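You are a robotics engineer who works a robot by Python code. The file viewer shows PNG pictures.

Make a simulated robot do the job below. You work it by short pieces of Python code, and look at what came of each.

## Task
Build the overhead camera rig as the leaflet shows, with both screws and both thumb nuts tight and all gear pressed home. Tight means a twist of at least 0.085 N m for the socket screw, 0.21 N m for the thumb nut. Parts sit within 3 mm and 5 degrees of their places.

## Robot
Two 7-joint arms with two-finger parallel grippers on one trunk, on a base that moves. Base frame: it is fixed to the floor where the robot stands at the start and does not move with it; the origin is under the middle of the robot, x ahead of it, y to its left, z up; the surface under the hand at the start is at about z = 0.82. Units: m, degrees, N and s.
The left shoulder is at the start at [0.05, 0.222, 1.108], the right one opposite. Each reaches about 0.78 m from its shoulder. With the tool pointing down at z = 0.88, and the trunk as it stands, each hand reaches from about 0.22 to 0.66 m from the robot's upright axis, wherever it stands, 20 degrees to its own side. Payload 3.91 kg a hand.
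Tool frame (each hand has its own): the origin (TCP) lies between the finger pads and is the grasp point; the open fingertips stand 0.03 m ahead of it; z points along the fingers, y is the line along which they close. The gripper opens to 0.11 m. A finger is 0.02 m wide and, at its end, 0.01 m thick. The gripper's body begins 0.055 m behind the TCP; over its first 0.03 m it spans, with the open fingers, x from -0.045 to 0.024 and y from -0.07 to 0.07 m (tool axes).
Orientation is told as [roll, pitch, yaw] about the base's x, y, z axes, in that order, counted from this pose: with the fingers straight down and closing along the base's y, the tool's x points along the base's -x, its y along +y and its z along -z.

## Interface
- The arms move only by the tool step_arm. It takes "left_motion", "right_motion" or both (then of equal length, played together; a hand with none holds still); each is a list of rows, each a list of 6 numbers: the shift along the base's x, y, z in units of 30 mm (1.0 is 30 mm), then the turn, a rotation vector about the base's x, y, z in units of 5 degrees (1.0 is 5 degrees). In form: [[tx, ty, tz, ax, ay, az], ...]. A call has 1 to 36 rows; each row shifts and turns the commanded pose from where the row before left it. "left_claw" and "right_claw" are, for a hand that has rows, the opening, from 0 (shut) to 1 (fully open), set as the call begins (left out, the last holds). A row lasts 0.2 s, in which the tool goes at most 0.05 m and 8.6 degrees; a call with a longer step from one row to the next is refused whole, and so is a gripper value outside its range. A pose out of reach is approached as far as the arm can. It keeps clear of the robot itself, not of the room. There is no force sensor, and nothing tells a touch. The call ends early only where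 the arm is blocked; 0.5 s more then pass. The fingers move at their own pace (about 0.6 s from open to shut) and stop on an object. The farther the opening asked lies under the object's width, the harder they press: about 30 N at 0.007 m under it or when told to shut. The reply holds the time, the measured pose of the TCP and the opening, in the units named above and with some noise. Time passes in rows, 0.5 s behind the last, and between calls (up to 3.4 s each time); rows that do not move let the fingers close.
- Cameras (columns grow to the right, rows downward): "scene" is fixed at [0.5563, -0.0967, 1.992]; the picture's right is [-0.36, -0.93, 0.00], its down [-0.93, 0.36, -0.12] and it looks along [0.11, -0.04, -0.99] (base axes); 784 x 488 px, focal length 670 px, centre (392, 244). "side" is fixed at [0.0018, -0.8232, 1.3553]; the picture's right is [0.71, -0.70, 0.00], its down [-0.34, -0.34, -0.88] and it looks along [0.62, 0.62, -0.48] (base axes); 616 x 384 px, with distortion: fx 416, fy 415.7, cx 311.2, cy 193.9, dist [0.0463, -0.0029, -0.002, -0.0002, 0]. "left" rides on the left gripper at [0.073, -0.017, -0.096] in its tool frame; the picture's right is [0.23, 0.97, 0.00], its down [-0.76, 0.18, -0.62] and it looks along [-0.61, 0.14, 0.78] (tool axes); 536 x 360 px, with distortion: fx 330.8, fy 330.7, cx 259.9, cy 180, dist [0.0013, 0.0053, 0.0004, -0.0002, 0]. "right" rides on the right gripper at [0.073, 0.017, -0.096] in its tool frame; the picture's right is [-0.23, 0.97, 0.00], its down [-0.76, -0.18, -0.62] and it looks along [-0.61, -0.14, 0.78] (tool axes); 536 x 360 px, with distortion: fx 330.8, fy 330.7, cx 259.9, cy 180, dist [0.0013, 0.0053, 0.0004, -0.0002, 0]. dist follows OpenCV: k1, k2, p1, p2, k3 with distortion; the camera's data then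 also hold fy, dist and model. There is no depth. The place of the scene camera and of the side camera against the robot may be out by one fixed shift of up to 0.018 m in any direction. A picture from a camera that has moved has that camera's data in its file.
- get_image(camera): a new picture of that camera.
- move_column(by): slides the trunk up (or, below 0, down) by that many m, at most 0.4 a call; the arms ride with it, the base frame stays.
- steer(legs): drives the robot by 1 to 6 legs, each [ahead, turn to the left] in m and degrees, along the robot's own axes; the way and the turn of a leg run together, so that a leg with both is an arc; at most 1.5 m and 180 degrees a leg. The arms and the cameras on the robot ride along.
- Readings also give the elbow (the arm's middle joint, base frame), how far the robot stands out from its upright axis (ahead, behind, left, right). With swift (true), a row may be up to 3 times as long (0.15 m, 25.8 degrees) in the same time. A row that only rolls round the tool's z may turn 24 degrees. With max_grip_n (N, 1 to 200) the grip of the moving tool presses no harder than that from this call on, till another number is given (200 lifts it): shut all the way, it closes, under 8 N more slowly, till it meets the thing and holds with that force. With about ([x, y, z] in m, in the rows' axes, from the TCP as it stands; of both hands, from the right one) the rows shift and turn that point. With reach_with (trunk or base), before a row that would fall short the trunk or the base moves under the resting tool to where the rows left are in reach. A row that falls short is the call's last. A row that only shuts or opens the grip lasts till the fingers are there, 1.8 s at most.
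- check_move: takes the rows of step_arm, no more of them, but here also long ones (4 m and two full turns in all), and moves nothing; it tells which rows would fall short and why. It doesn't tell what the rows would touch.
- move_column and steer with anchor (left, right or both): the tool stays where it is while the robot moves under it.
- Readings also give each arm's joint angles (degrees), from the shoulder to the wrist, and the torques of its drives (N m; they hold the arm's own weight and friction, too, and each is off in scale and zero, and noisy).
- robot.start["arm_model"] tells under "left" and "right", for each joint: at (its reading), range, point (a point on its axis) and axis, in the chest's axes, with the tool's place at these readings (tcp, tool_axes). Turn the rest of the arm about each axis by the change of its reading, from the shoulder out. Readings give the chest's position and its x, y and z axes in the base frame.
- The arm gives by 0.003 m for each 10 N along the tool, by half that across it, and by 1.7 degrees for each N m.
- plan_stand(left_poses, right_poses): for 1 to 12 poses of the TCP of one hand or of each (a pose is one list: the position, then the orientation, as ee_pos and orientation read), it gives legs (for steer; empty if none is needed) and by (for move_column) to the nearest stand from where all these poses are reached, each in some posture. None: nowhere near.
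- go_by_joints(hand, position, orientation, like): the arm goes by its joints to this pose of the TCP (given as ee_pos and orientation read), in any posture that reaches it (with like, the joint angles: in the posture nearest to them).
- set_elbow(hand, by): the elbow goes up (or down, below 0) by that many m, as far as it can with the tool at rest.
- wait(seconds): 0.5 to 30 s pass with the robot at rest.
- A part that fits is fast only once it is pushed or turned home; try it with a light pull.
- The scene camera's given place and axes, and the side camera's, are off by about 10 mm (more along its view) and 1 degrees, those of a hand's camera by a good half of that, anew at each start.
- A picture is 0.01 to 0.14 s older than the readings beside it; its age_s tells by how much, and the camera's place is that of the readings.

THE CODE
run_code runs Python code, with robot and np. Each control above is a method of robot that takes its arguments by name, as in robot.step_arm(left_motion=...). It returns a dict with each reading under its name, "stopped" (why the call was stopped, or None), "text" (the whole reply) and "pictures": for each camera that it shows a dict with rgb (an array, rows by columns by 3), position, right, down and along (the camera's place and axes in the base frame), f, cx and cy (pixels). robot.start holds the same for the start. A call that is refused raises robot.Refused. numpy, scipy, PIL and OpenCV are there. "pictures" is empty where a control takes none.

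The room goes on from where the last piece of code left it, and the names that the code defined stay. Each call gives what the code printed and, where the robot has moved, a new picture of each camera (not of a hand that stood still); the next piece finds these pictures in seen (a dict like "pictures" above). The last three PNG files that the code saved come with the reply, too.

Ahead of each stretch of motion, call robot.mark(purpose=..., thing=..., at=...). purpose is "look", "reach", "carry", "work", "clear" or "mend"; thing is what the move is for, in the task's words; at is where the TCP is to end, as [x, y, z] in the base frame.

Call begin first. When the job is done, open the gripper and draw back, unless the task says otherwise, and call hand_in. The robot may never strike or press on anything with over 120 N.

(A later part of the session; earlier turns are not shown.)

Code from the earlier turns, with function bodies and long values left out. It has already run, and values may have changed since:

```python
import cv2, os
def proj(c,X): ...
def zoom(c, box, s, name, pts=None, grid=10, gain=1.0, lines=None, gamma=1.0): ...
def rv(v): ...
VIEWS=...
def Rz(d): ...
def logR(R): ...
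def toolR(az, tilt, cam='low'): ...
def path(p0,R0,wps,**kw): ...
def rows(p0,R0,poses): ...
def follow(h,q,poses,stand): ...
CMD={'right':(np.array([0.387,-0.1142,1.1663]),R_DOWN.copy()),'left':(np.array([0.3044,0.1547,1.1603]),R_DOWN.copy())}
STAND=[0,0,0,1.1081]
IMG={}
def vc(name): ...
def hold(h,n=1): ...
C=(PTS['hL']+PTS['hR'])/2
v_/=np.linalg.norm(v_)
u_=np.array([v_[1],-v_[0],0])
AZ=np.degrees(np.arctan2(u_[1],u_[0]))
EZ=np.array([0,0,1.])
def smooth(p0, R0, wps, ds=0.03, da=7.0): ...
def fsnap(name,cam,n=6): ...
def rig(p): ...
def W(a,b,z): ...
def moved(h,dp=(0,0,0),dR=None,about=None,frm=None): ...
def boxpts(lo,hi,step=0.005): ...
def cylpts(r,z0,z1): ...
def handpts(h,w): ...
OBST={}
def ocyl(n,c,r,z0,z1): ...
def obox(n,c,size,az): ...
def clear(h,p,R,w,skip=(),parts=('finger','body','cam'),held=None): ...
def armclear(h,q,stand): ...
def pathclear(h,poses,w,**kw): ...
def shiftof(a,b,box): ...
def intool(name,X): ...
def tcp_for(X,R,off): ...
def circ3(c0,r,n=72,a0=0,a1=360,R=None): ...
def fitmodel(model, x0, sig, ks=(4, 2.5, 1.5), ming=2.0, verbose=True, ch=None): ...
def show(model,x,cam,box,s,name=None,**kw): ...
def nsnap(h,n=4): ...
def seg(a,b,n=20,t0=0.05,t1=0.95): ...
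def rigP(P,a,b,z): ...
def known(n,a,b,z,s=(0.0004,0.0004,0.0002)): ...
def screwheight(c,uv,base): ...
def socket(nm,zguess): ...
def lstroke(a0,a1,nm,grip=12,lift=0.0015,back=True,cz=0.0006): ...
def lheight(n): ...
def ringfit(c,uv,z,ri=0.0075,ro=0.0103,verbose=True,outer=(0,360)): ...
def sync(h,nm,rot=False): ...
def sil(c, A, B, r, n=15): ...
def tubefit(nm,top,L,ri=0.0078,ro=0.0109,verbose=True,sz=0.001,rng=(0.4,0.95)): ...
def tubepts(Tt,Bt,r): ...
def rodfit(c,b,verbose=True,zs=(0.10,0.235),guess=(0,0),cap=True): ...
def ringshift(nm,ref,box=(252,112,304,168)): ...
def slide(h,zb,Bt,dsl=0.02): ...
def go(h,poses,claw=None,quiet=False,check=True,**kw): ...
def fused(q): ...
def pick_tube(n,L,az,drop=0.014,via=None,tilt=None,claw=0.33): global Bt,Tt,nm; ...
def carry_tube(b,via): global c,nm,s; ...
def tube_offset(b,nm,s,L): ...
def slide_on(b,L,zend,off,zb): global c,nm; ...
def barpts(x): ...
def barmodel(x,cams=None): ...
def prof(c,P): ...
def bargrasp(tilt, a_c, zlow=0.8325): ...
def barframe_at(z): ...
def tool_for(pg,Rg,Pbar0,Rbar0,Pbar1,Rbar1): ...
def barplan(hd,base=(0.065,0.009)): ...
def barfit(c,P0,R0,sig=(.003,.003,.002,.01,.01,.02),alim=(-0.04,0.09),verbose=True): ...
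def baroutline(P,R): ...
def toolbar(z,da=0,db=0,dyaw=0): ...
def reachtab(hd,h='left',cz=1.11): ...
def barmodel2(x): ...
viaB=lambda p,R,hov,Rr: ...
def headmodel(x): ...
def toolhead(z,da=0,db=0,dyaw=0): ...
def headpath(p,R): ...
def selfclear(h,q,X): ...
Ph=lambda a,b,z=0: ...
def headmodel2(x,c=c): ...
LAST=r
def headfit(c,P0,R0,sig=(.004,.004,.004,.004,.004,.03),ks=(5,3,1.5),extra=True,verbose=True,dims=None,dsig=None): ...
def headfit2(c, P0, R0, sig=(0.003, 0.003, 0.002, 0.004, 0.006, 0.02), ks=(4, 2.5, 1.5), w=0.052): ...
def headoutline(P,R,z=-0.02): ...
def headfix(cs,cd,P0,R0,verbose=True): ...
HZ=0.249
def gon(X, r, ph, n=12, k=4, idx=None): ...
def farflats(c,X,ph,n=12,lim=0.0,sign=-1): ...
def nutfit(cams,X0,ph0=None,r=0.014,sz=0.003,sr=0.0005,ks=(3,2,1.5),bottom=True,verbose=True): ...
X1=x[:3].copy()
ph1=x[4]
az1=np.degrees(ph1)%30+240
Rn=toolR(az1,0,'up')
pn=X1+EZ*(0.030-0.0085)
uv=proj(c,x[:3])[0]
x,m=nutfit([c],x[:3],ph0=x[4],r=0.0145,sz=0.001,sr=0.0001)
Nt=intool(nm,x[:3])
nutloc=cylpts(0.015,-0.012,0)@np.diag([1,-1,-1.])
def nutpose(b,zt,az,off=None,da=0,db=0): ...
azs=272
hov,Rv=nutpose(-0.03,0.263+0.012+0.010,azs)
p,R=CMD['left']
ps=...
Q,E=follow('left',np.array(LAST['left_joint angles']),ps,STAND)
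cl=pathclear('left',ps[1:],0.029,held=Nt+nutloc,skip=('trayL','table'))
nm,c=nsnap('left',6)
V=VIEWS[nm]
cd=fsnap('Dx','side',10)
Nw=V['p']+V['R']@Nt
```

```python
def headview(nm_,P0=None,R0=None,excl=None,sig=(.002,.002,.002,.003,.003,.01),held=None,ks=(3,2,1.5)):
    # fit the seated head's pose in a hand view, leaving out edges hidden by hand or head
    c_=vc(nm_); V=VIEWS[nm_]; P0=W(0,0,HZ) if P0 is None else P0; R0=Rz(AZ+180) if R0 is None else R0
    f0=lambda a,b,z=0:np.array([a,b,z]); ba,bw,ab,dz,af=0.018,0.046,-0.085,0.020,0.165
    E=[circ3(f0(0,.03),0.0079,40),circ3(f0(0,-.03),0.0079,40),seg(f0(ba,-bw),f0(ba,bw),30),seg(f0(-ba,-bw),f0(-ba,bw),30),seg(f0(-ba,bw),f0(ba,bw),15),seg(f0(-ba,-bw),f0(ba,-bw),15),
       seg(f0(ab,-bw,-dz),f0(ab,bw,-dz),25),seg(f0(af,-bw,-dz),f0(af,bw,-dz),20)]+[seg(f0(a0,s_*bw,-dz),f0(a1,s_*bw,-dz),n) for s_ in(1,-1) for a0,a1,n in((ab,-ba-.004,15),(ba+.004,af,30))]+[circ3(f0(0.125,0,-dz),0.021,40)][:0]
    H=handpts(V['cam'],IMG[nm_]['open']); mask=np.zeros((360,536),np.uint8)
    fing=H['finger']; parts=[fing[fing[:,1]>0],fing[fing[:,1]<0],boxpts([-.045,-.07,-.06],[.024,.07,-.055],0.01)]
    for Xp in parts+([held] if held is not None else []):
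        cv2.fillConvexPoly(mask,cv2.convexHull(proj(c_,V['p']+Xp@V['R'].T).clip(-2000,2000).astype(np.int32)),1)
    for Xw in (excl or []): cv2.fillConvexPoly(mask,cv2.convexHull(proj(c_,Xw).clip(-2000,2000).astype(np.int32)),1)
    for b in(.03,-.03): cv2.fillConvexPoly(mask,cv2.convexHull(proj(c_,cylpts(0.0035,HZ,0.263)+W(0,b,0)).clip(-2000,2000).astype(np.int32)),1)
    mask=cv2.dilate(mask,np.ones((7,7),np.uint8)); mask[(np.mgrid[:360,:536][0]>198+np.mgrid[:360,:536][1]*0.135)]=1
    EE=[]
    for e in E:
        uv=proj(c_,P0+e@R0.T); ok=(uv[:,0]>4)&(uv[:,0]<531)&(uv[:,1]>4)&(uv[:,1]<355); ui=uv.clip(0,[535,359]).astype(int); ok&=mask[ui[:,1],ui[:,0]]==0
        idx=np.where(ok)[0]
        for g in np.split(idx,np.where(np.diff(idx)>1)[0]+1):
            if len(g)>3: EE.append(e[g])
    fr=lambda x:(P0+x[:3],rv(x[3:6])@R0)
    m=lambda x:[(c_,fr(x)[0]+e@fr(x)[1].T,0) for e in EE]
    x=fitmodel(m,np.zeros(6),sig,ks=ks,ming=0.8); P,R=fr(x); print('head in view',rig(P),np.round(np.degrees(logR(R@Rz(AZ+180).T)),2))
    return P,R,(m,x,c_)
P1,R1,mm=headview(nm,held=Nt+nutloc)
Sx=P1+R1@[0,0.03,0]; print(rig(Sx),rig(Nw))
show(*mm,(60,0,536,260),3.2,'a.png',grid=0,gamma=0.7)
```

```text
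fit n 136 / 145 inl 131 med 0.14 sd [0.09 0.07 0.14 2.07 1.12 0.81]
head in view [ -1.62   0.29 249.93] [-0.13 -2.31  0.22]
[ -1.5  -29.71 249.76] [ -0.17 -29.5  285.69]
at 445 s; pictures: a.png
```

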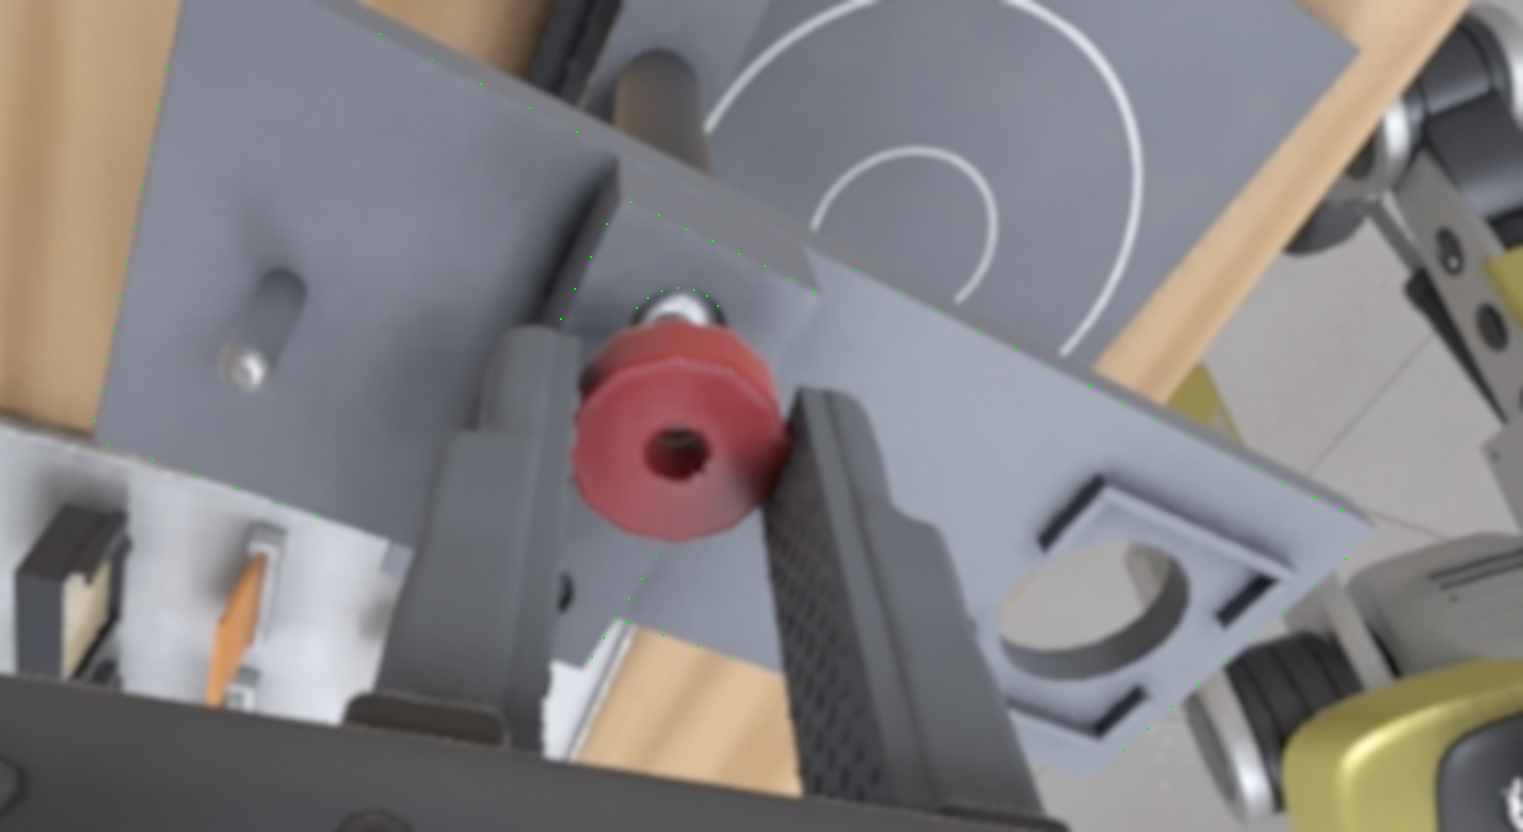

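```python
def nutstate(n=5,ph=None,show_=False,fit=True):
    global nm,c
    nm,c=nsnap('left',n); V=VIEWS[nm]; Nw=V['p']+V['R']@Nt
    print('nut by hand pose',rig(Nw),'J7',LAST['left_joint angles'][6],'tau',LAST['left_joint torques'],'open',LAST['left_opening'])
    return Nw
dR=rv(np.radians([-0.05,-0.25,0])); dxy=-u_*0.0007-v_*0.0002
go('left',path(*CMD['left'],[moved('left',dxy-EZ*0.007,dR,about=Nw),moved('left',dxy-EZ*0.0135,dR,about=Nw)+(dict(ds=0.0022),)],ds=0.004))
Nw=nutstate(); cd=fsnap('Dx','side',10)
x,m=nutfit([c],Nw,r=0.0145,sz=0.001,sr=0.0001); print(intool(nm,x[:3]))
zoom(c,(200,60,350,200),7,'a.png',grid=0,gamma=0.7)
zoom(cd,(265,65,325,125),18,'b.png',grid=5,gamma=0.8,pts=proj(cd,[Nw,Nw-EZ*0.01,W(0,-.03,.263)]))
```

```text
t=446.0 left cmd [ 0.6287 -0.1679  1.1239] meas-cmd [ 0.4  0.2 -0.4] [-0.04  0.05 -0.1 ] fk-cmd [-0.2  1.1  0.8] [-0.12  0.05 -0.12] open 0.029
   q [-37.  143.1  36.7  72.6 131.8 -90.  158.8] tau [10.9, 3.61, 4.48, -4.42, -0.1, 0.1, -0.03] chest z 1.1139 stopped: None
L116 cam-cmd [0.2 2.1 0.2] [ 0.02  0.07 -0.07]
nut by hand pose [ -0.79 -29.15 271.7 ] J7 158.8 tau [10.9, 3.61, 4.48, -4.42, -0.1, 0.1, -0.03] open 0.029
nut [ 0.6289 -0.1677  1.1038] r 14.56 ph 2.6 hole 4.31 h 10.46 14.6
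[0.0008 0.0001 0.0203]
at 446 s; pictures: scene, left, side, a.png, b.png
```

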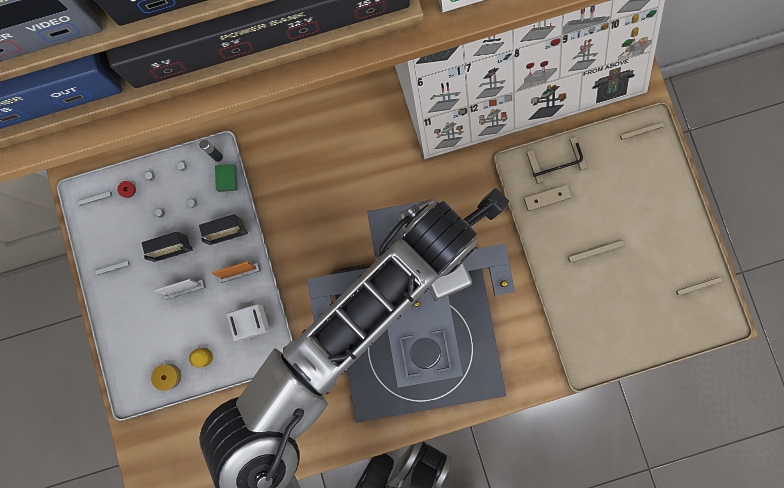

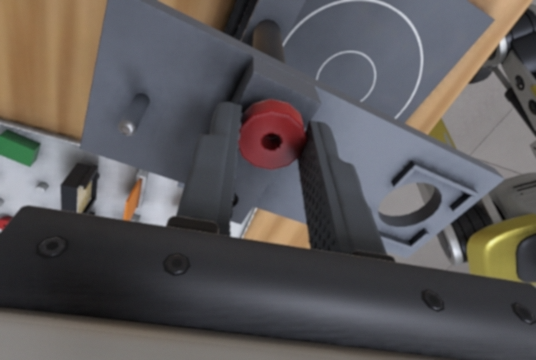

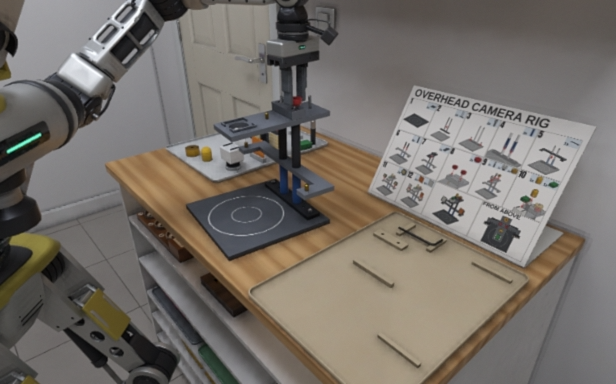

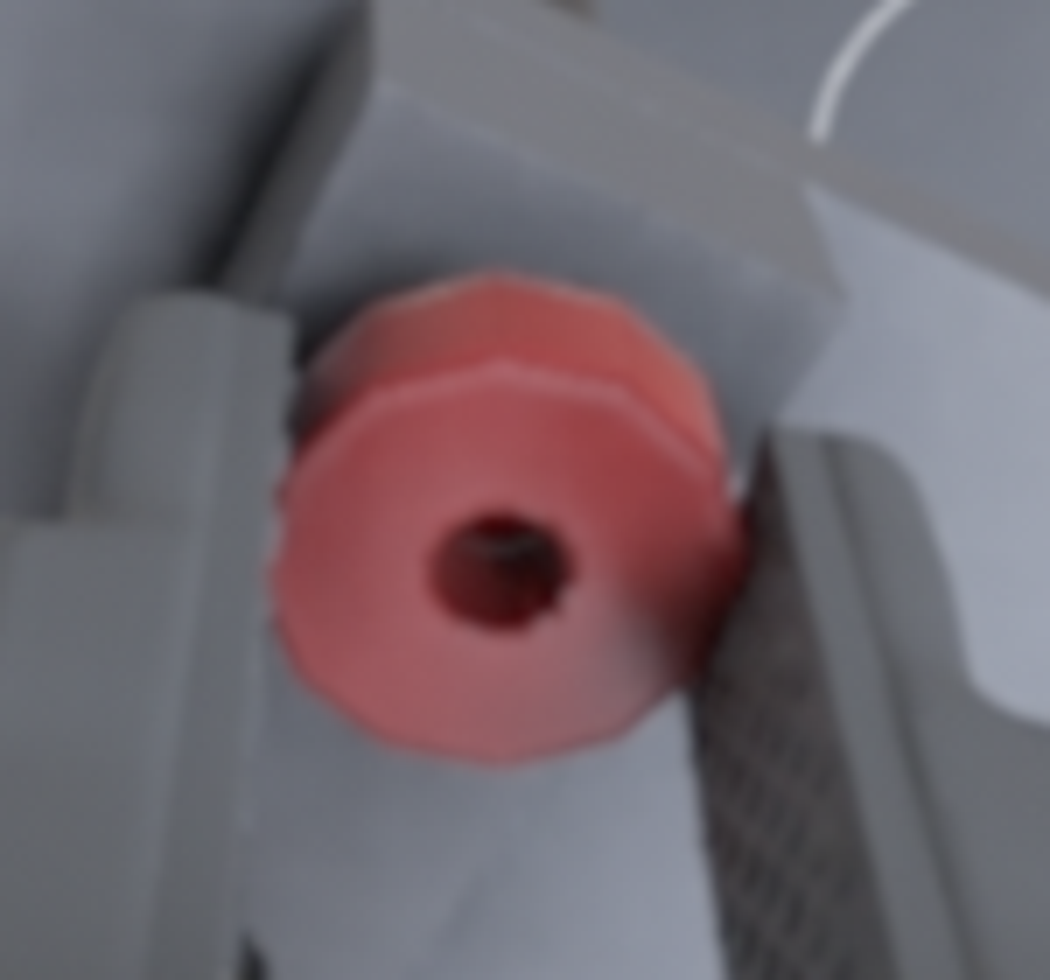

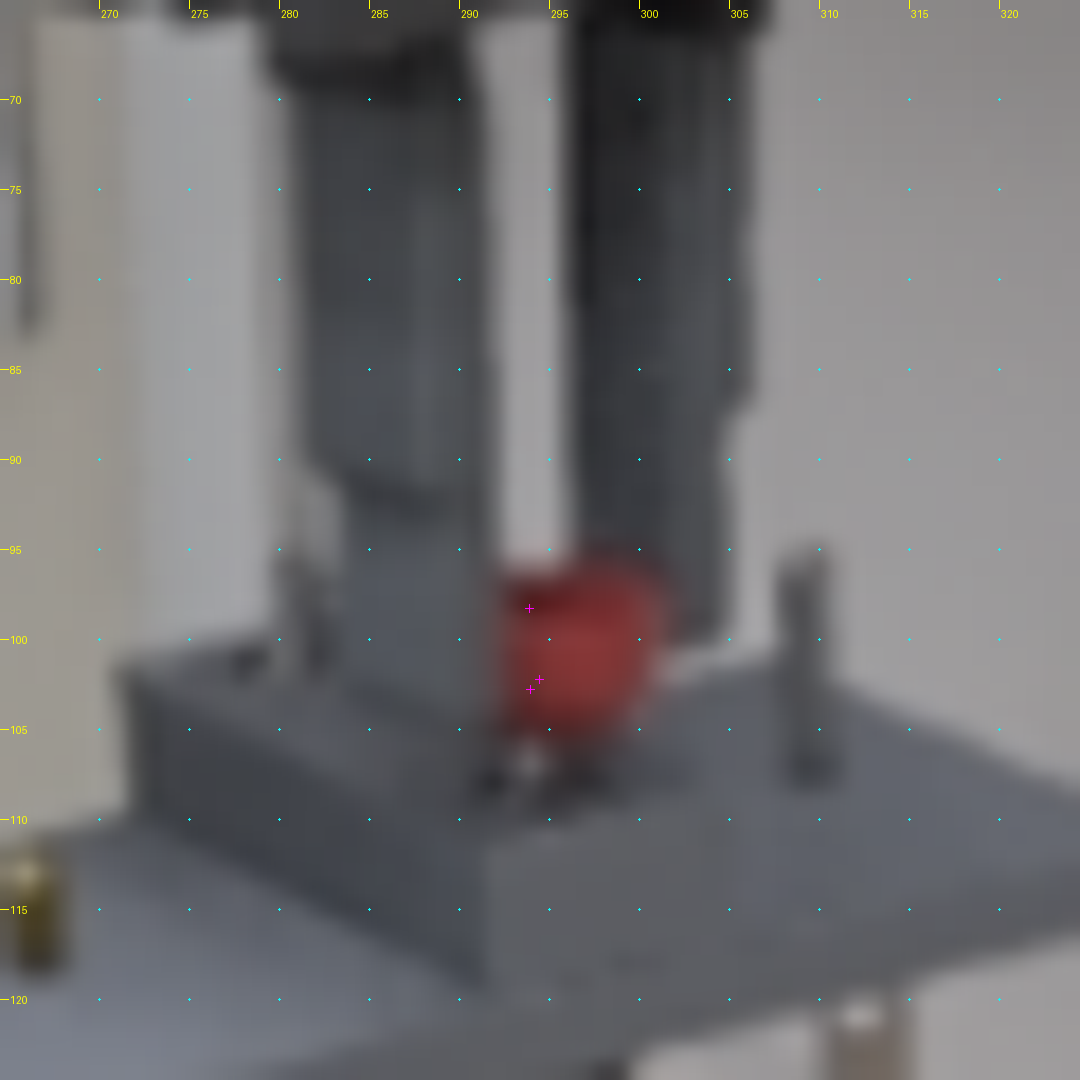

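```python
go('left',path(*CMD['left'],[moved('left',-EZ*0.003-v_*0.0003)],ds=0.0012))
Nw=nutstate(8)
x,m=nutfit([c],Nw,ph0=x[4],r=0.0145,sz=0.001,sr=0.0001); print(intool(nm,x[:3]))
P1,R1,mm=headview(nm,P1,R1,held=Nt+nutloc); print('nut top over head',(x[:3]-P1)@R1)
P1_,R1_,mm=headview('L116',P1,R1,held=Nt+nutloc); print('before',(VIEWS['L116']['p']+VIEWS['L116']['R']@[0.0008,0.0001,0.0203]-P1_)@R1_)
```

```text
t=446.9 left cmd [ 0.6286 -0.1682  1.1209] meas-cmd [0.9 0.3 1.7] [-0.04  0.05 -0.1 ] fk-cmd [-0.1  1.4  1.5] [-0.07  0.04 -0.12] open 0.029
   q [-37.1 143.   36.6  72.9 131.7 -89.7 158.9] tau [10.96, 3.58, 4.54, -4.16, -0.14, 0.1, 0.01] chest z 1.1139 stopped: None
L117 cam-cmd [0.5 1.1 1.3] [-0.    0.12 -0.18]
nut by hand pose [ -0.47 -29.54 270.01] J7 158.9 tau [10.96, 3.58, 4.54, -4.16, -0.14, 0.1, 0.01] open 0.029
nut [ 0.6291 -0.1681  1.1021] r 14.55 ph 1.6 hole 4.32 h 10.52 15.1
[0.0008 0.0001 0.0203]
fit n 131 / 138 inl 110 med 0.14 sd [0.08 0.07 0.13 2.38 0.95 0.67]
head in view [ -1.55  -0.25 250.73] [-0.52 -2.26  0.22]
nut top over head [-0.0018  0.0296  0.0199]
fit n 123 / 136 inl 106 med 0.11 sd [0.08 0.07 0.14 1.99 0.99 0.71]
head in view [ -1.8    0.02 250.08] [-0.55 -2.23  0.22]
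before [-0.0018  0.0295  0.0223]
at 447 s; pictures: scene, side
```

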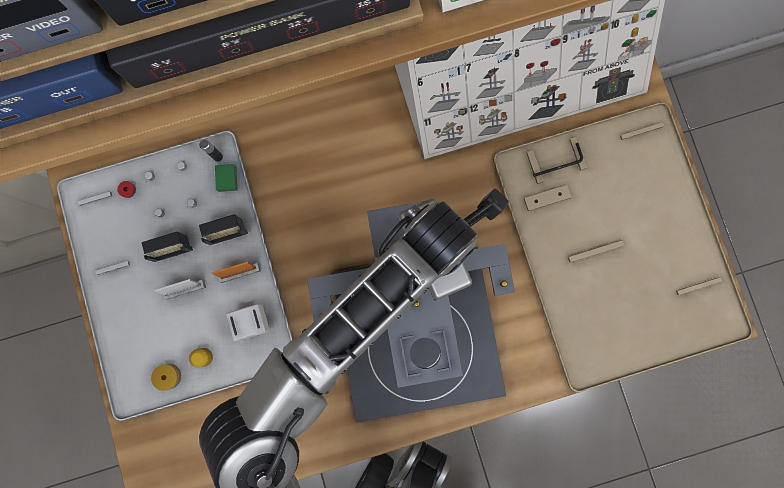

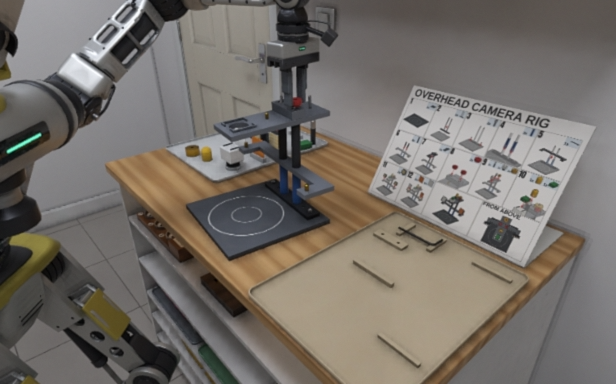

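```python
go('left',path(*CMD['left'],[moved('left',-EZ*0.0016)],ds=0.001))
Nw=nutstate(8)
x,m=nutfit([c],Nw,ph0=x[4],r=0.0145,sz=0.001,sr=0.0001); print(intool(nm,x[:3]))
P1,R1,mm=headview(nm,P1,R1,held=Nt+nutloc); print('nut top over head',(x[:3]-P1)@R1)
print(shiftof(IMG['L117'],IMG[nm],(100,80,170,150)),shiftof(IMG['L116'],IMG['L117'],(100,80,170,150)))
```

```text
t=447.4 left cmd [ 0.6286 -0.1682  1.1193] meas-cmd [-0.6  1.6  0.3] [ 0.05  0.15 -0.3 ] fk-cmd [0.3 1.7 1. ] [ 0.02  0.05 -0.15] open 0.0294
   q [-37.2 142.9  36.5  73.1 131.6 -89.5 158.9] tau [11.35, 3.41, 4.85, -5.03, -0.23, 0.05, -0.03] chest z 1.1138 stopped: None
L118 cam-cmd [-0.7  2.   0.5] [-0.02  0.17 -0.18]
nut by hand pose [ -1.41 -28.86 267.51] J7 158.9 tau [11.35, 3.41, 4.85, -5.03, -0.23, 0.05, -0.03] open 0.0294
nut [ 0.6283 -0.1673  1.0994] r 14.54 ph 1.1 hole 4.38 h 10.39 17.0
[0.0009 0.0001 0.0205]
fit n 128 / 134 inl 106 med 0.11 sd [0.12 0.08 0.17 2.26 1.2  0.88]
head in view [ -2.36   0.45 250.02] [-0.57 -2.28  0.19]
nut top over head [-0.0016  0.0297  0.0179]
[-1.6667  1.7698] [-1.3649  2.616 ]
at 447 s; pictures: scene, side
```

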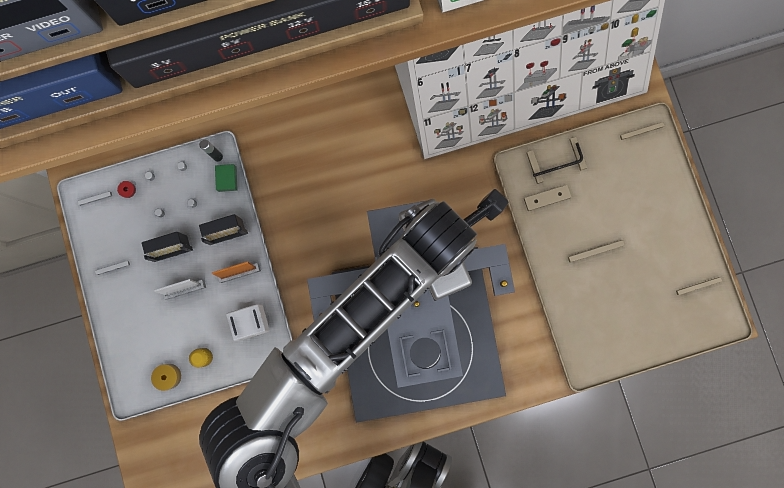

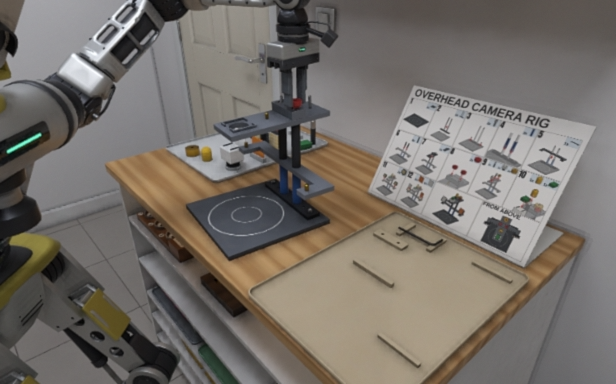

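```python
def nutgap(n=8):
    global x,P1,R1,Nw
    Nw=nutstate(n)
    x,m=nutfit([c],Nw,ph0=np.radians(np.degrees(np.arctan2(VIEWS[nm]['R'][1,0],VIEWS[nm]['R'][0,0]))),r=0.0145,sz=0.001,sr=0.0001)
    P1,R1,mm=headview(nm,P1,R1,held=intool(nm,x[:3])+nutloc); g=(x[:3]-P1)@R1; print('in tool',intool(nm,x[:3]),'nut top over head',g); return g
go('left',path(*CMD['left'],[moved('left',-EZ*0.004)],ds=0.0014))
g=nutgap()
zoom(c,(200,60,350,200),7,'a.png',grid=0,gamma=0.7)
```

```text
t=448.2 left cmd [ 0.6286 -0.1682  1.1153] meas-cmd [-0.6  1.6  4.2] [-0.04  0.05 -0.1 ] fk-cmd [0.8 1.4 3.3] [ 0.02  0.11 -0.07] open 0.0288
   q [-37.4 142.9  36.5  73.  131.6 -89.4 158.9] tau [8.33, 3.01, 2.92, -2.96, -0.28, 0.61, 0.0] chest z 1.1133 stopped: None
L119 cam-cmd [0.1 0.9 5.9] [-0.22  0.09 -0.08]
nut by hand pose [ -0.87 -29.23 267.31] J7 158.9 tau [8.33, 3.01, 2.92, -2.96, -0.28, 0.61, 0.0] open 0.0288
nut [ 0.6287 -0.1678  1.0992] r 14.54 ph 1.0 hole 4.38 h 10.40 17.8
fit n 129 / 136 inl 111 med 0.11 sd [0.14 0.07 0.2  2.47 1.34 0.9 ]
head in view [ -1.9    0.05 249.96] [-0.63 -2.31  0.23]
in tool [0.0009 0.0001 0.0205] nut top over head [-0.0017  0.0297  0.0178]
at 448 s; pictures: scene, side, a.png
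```

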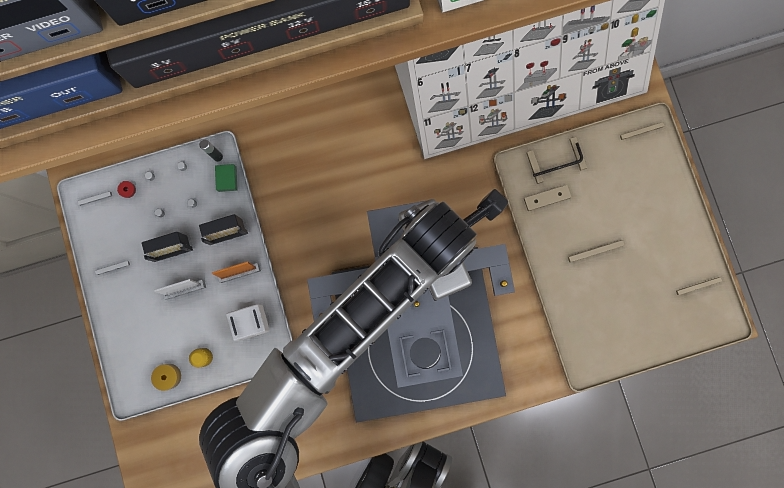

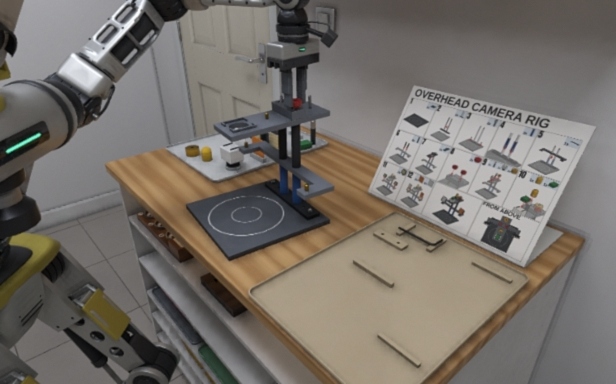

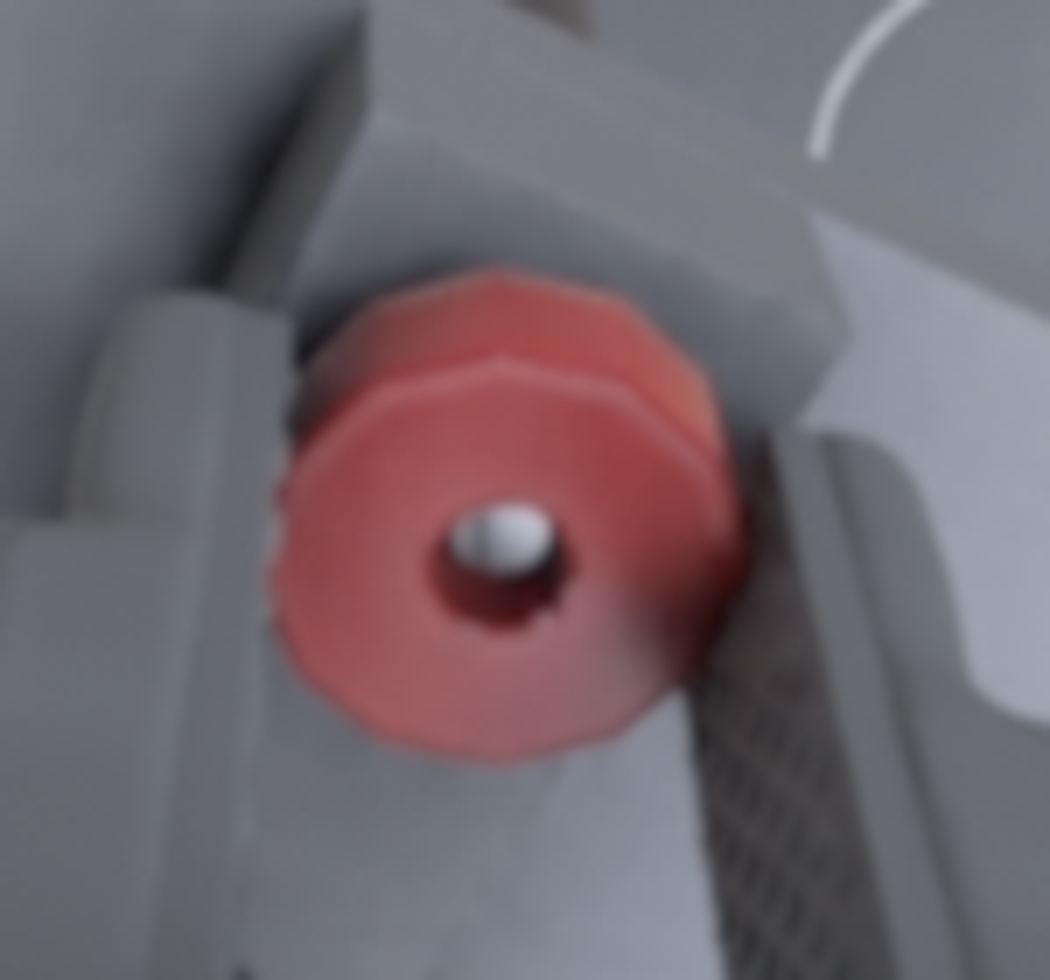

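```python
def rollposes(ang,step,off=(0,0,0),dz=0.0,frm=None):
    p,R=CMD['left'] if frm is None else frm; n=int(np.ceil(abs(ang)/step-1e-9)); X=p+R@np.array(off); out=[]
    for s_ in np.arange(1,n+1)/n:
        Rr=R@Rz(-ang*s_); out.append((X-Rr@np.array(off)+EZ*dz*s_,Rr))     # ang>0: counter-clockwise seen from above
    return out
robot.mark(purpose='work',thing='thumb nut',at=[float(v) for v in CMD['left'][0]-EZ*0.004])
first=moved('left',EZ*0.002)
ps=[first]+rollposes(-162,8.2,off=(0.0006,0,0),dz=-0.0005,frm=first)
go('left',ps)
g=nutgap()
```

```text
t=452.8 left cmd [ 0.6288 -0.1693  1.1168] meas-cmd [0.1 0.7 2.3] [-0.1  -0.23 -0.1 ] fk-cmd [-0.1  1.1  1.6] [-0.1  -0.22 -0.12] open 0.0287
   q [-48.3 135.5  59.3  73.2 116.6 -98.7   3.6] tau [10.37, 3.0, 4.68, -2.68, -0.19, 0.0, -0.05] chest z 1.1128 stopped: None
L120 cam-cmd [-1.1  1.3  2.2] [-0.05 -0.26 -0.08]
nut by hand pose [ -1.1  -29.7  266.42] J7 3.6 tau [10.37, 3.0, 4.68, -2.68, -0.19, 0.0, -0.05] open 0.0287
nut [ 0.6285 -0.1677  1.0982] r 14.54 ph 18.4 hole 4.30 h 10.27 15.4
fit n 106 / 110 inl 102 med 0.11 sd [0.09 0.05 0.18 2.05 1.31 1.05]
head in view [ -1.98   0.31 249.07] [-0.65 -2.39  0.07]
in tool [0.0006 0.0001 0.0206] nut top over head [-0.0016  0.0299  0.0177]
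at 453 s; pictures: scene, left, side
```

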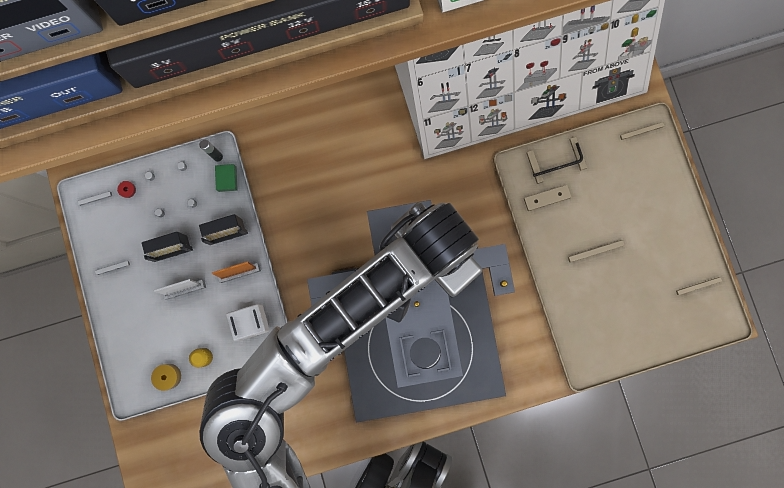

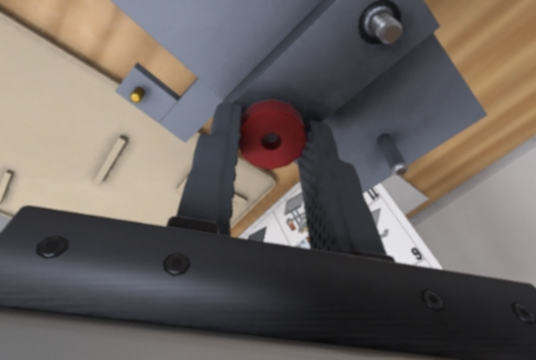

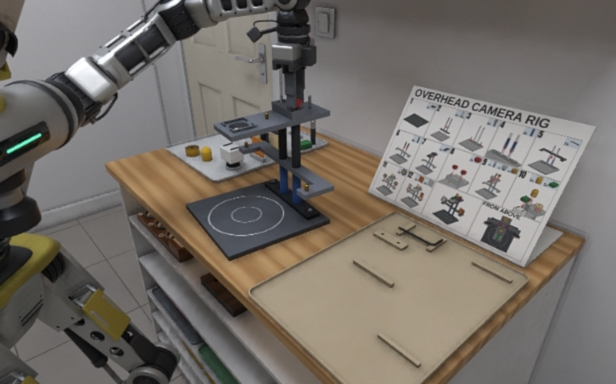

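```python
ps=rollposes(-168,8.4,off=(0.0006,0,0),dz=-0.0006)
go('left',ps)
g=nutgap()
zoom(c,(200,60,350,200),7,'a.png',grid=0,gamma=0.7)
```

```text
t=457.1 left cmd [ 0.6283 -0.1683  1.1162] meas-cmd [-0.2 -0.5  1.6] [-0.45  0.29 -0.3 ] fk-cmd [0.4 1.6 1.5] [-0.31  0.38 -0.22] open 0.0287
   q [ -51.9  133.8   65.7   73.3  113.4 -101.3 -163.4] tau [11.3, 2.77, 5.5, -3.25, -0.65, 0.44, -0.08] chest z 1.1131 stopped: None
L121 cam-cmd [0.3 2.4 2.2] [-0.39  0.39 -0.27]
nut by hand pose [ -0.89 -29.58 265.54] J7 -163.4 tau [11.3, 2.77, 5.5, -3.25, -0.65, 0.44, -0.08] open 0.0287
nut [ 0.6286 -0.1677  1.0974] r 14.54 ph 29.7 hole 4.50 h 10.89 20.7
fit n 62 / 63 inl 56 med 0.18 sd [0.11 0.15 0.41 6.22 3.78 3.17]
head in view [ -2.02   0.04 248.63] [-0.28 -2.49  0.1 ]
in tool [0.0004 0.0001 0.0205] nut top over head [-0.0017  0.0295  0.0175]
at 457 s; pictures: scene, left, side, a.png
```

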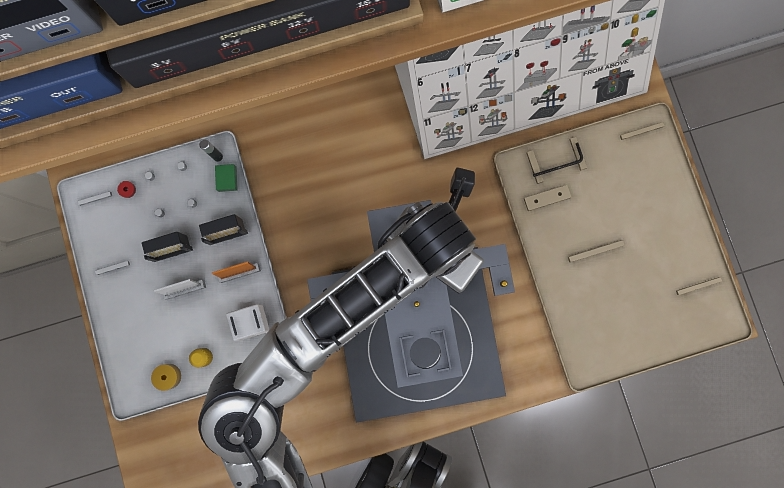

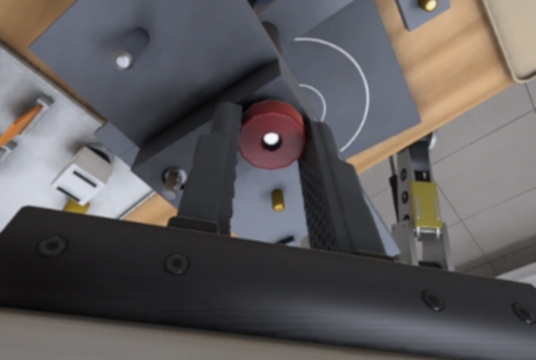

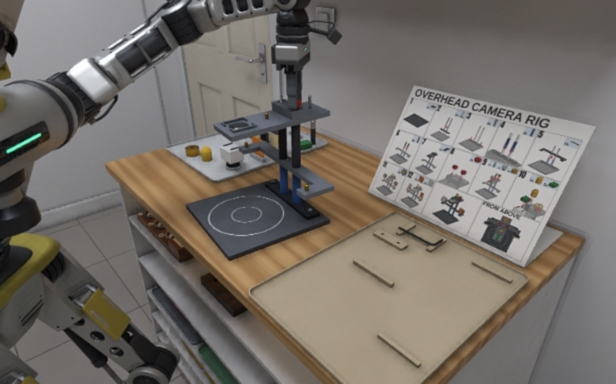

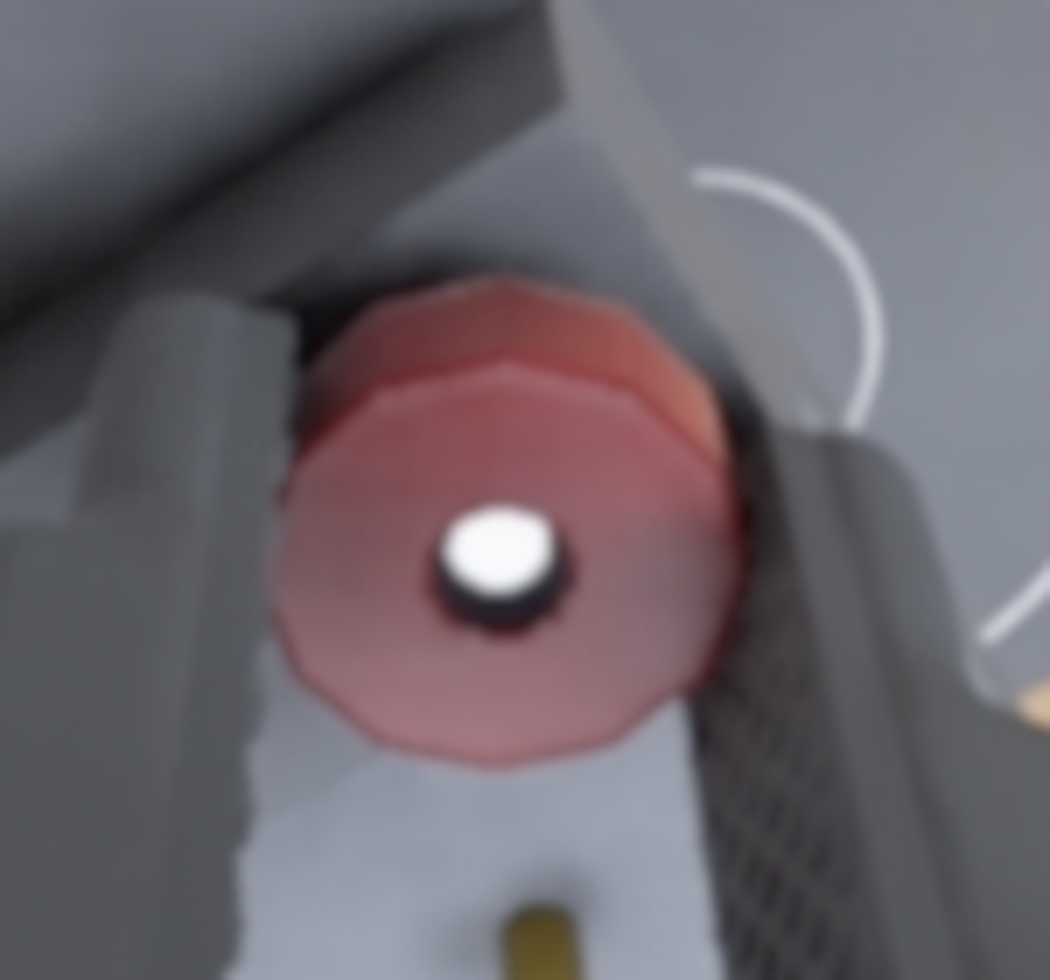

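```python
def back(ang=330,shift=(0,0,0),claw=0.33):
    ps=hold('left')
    if np.linalg.norm(shift)>0: ps=ps+[moved('left',shift)]
    ps=ps+rollposes(ang,23.6,frm=ps[-1]); return go('left',ps,claw=claw,check=False,quiet=True)
def stroke(ang=330,grip=10,shift=(0,0,0),step=23.6):
    ps=hold('left')+rollposes(-ang,step); return go('left',ps,claw=0,max_grip_n=grip,check=False,quiet=True)
def tipdepth():
    # height of the stud's tip over the nut's top, from the hand picture
    pass
R=CMD['left'][1]; sh=R[:,0]*0.0005+EZ*0.0032
r=robot.check_move(left_motion=rows(*CMD['left'],[moved('left',sh)]+rollposes(330,23.6,frm=moved('left',sh)))); print(r['text'][:300])
back(330,sh); print(LAST['t'],LAST['left_joint angles'],LAST['left_opening'])
Nt=np.array([0,0,0.023]); g=nutgap()
zoom(c,(200,60,350,200),7,'a.png',grid=0,gamma=0.7)
```

```text
every row is in reach
461.4 [-39.7, 141.2, 41.7, 72.0, 128.5, -92.1, 160.3] 0.0368
L122 cam-cmd [0.2 0.2 1.5] [-0.25  0.56 -0.11]
nut by hand pose [ -0.41 -30.3  266.75] J7 160.3 tau [10.98, 4.3, 4.79, -4.4, -0.07, 0.06, 0.01] open 0.0368
nut [ 0.6284 -0.1676  1.0981] r 14.50 ph 29.4 hole 4.32 h 10.71 18.1
fit n 151 / 158 inl 133 med 0.14 sd [0.07 0.07 0.12 2.4  0.99 0.73]
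head in view [ -1.99   0.05 249.97] [-0.65 -2.21  0.28]
in tool [-0.001   0.0006  0.023 ] nut top over head [-0.0013  0.0296  0.0167]
at 461 s; pictures: scene, left, side, a.png
```

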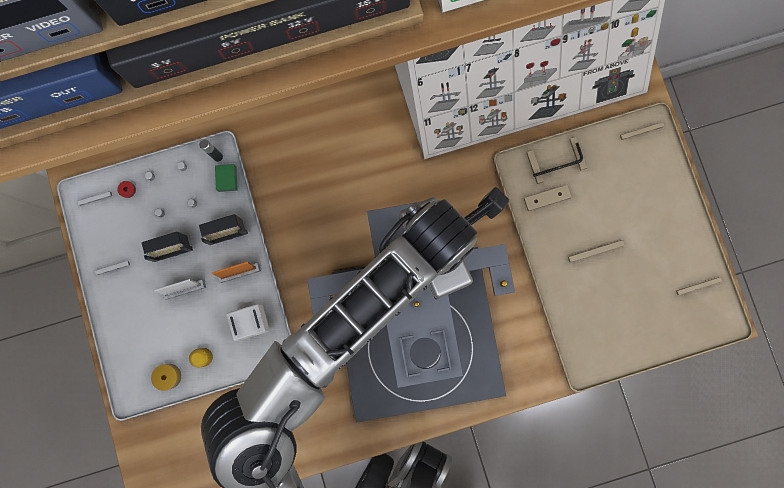

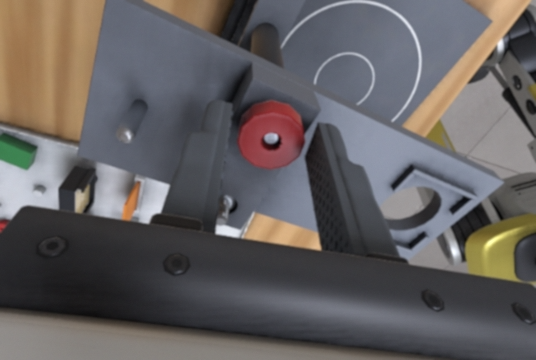

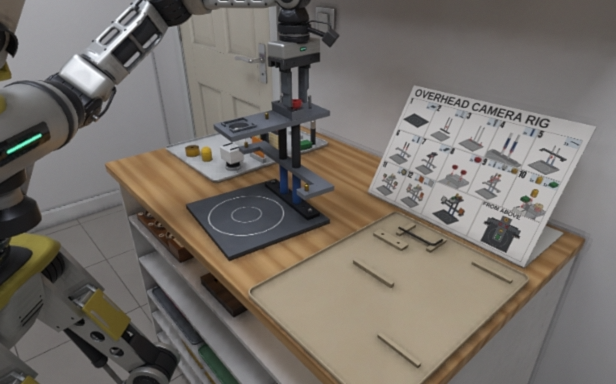

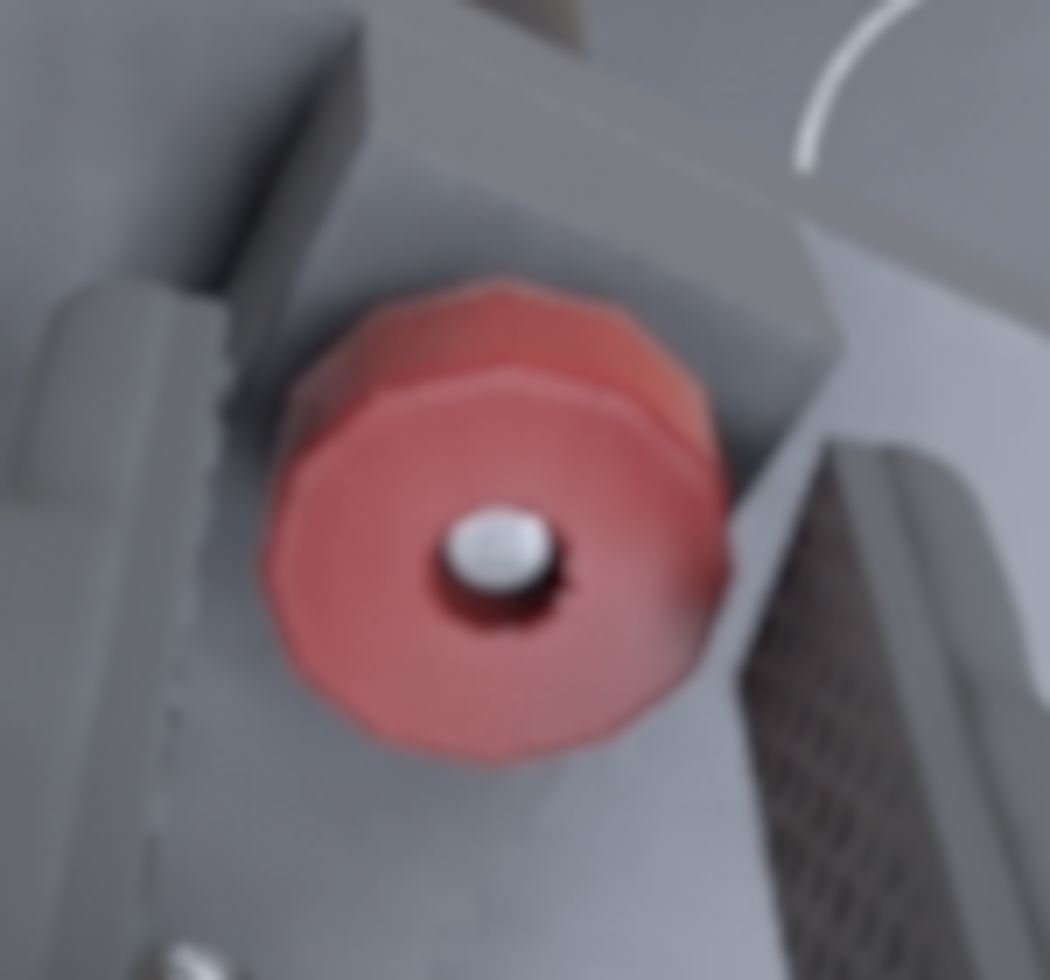

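```python
def cycle(off,ang=330,grip=10,ret=True,zt=0.0234):
    # off: nut top in tool axes as last seen
    R=CMD['left'][1]; sh=R@np.array([off[0],off[1]-0.0001,off[2]-zt])
    ps=[moved('left',sh)]+[moved('left',sh)]; ps+=rollposes(-ang,23.6,frm=ps[-1])
    go('left',ps,claw=0,max_grip_n=grip,check=False,quiet=True); print('stroke end t',LAST['t'],'J7',LAST['left_joint angles'][6],'tau7',LAST['left_joint torques'][6],'open',LAST['left_opening'])
    if ret: back(ang,-EZ*0.0011)
def seen_off(): return intool(nm,x[:3])
for i in range(3):
    cycle(seen_off()); g=nutgap(6)
    assert g[2]>0.0128 or i==2
zoom(c,(200,60,350,200),7,'a.png',grid=0,gamma=0.7)
cd=fsnap('Dx','side',10); zoom(cd,(265,75,325,125),18,'b.png',grid=5,gamma=0.8)
```

```text
stroke end t 465.1 J7 -163.9 tau7 -0.09 open 0.0289
L123 cam-cmd [-0.6  2.   0.3] [-0.1   0.52  0.26]
nut by hand pose [ -1.48 -28.89 265.02] J7 159.7 tau [11.6, 3.58, 4.57, -4.04, -0.13, 0.15, -0.01] open 0.0362
nut [ 0.6285 -0.1669  1.0966] r 14.52 ph 7.3 hole 4.33 h 10.97 15.6
fit n 149 / 155 inl 127 med 0.18 sd [0.08 0.08 0.12 1.99 0.95 0.78]
head in view [ -1.89   0.51 249.93] [-0.69 -2.18  0.33]
in tool [-0.0001 -0.0003  0.0228] nut top over head [-0.0011  0.0294  0.0151]
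stroke end t 473.6 J7 -163.1 tau7 0.07 open 0.0284
L124 cam-cmd [0.6 1.6 1. ] [-0.09  0.44  0.18]
nut by hand pose [ -0.78 -28.69 264.88] J7 160.2 tau [11.48, 4.24, 4.31, -4.36, -0.04, -0.07, 0.01] open 0.0359
nut [ 0.6285 -0.1659  1.0937] r 14.46 ph 6.9 hole 4.10 h 12.01 17.4
fit n 146 / 154 inl 129 med 0.15 sd [0.07 0.07 0.12 1.82 0.91 0.75]
head in view [ -1.64   0.76 249.25] [-0.7  -2.22  0.3 ]
in tool [-0.001   0.0004  0.0255] nut top over head [-0.0006  0.0286  0.013 ]
stroke end t 481.0 J7 -163.4 tau7 -0.06 open 0.0283
L125 cam-cmd [-1.   1.1  1.5] [0.04 0.4  0.28]
nut by hand pose [ -2.73 -28.04 261.45] J7 159.7 tau [10.7, 4.18, 4.79, -4.72, -0.06, 0.05, -0.05] open 0.0364
nut [ 0.6279 -0.1666  1.0931] r 14.76 ph 11.0 hole 3.16 h 10.20 14.4
fit n 122 / 144 inl 99 med 0.21 sd [0.1  0.1  0.16 3.16 1.42 1.13]
head in view [ -2.61   1.16 247.63] [-0.92 -2.27 -0.18]
in tool [ 0.0007 -0.0006  0.0227] nut top over head [-0.0013  0.0298  0.0139]
at 485 s; pictures: scene, left, side, a.png, b.png
```

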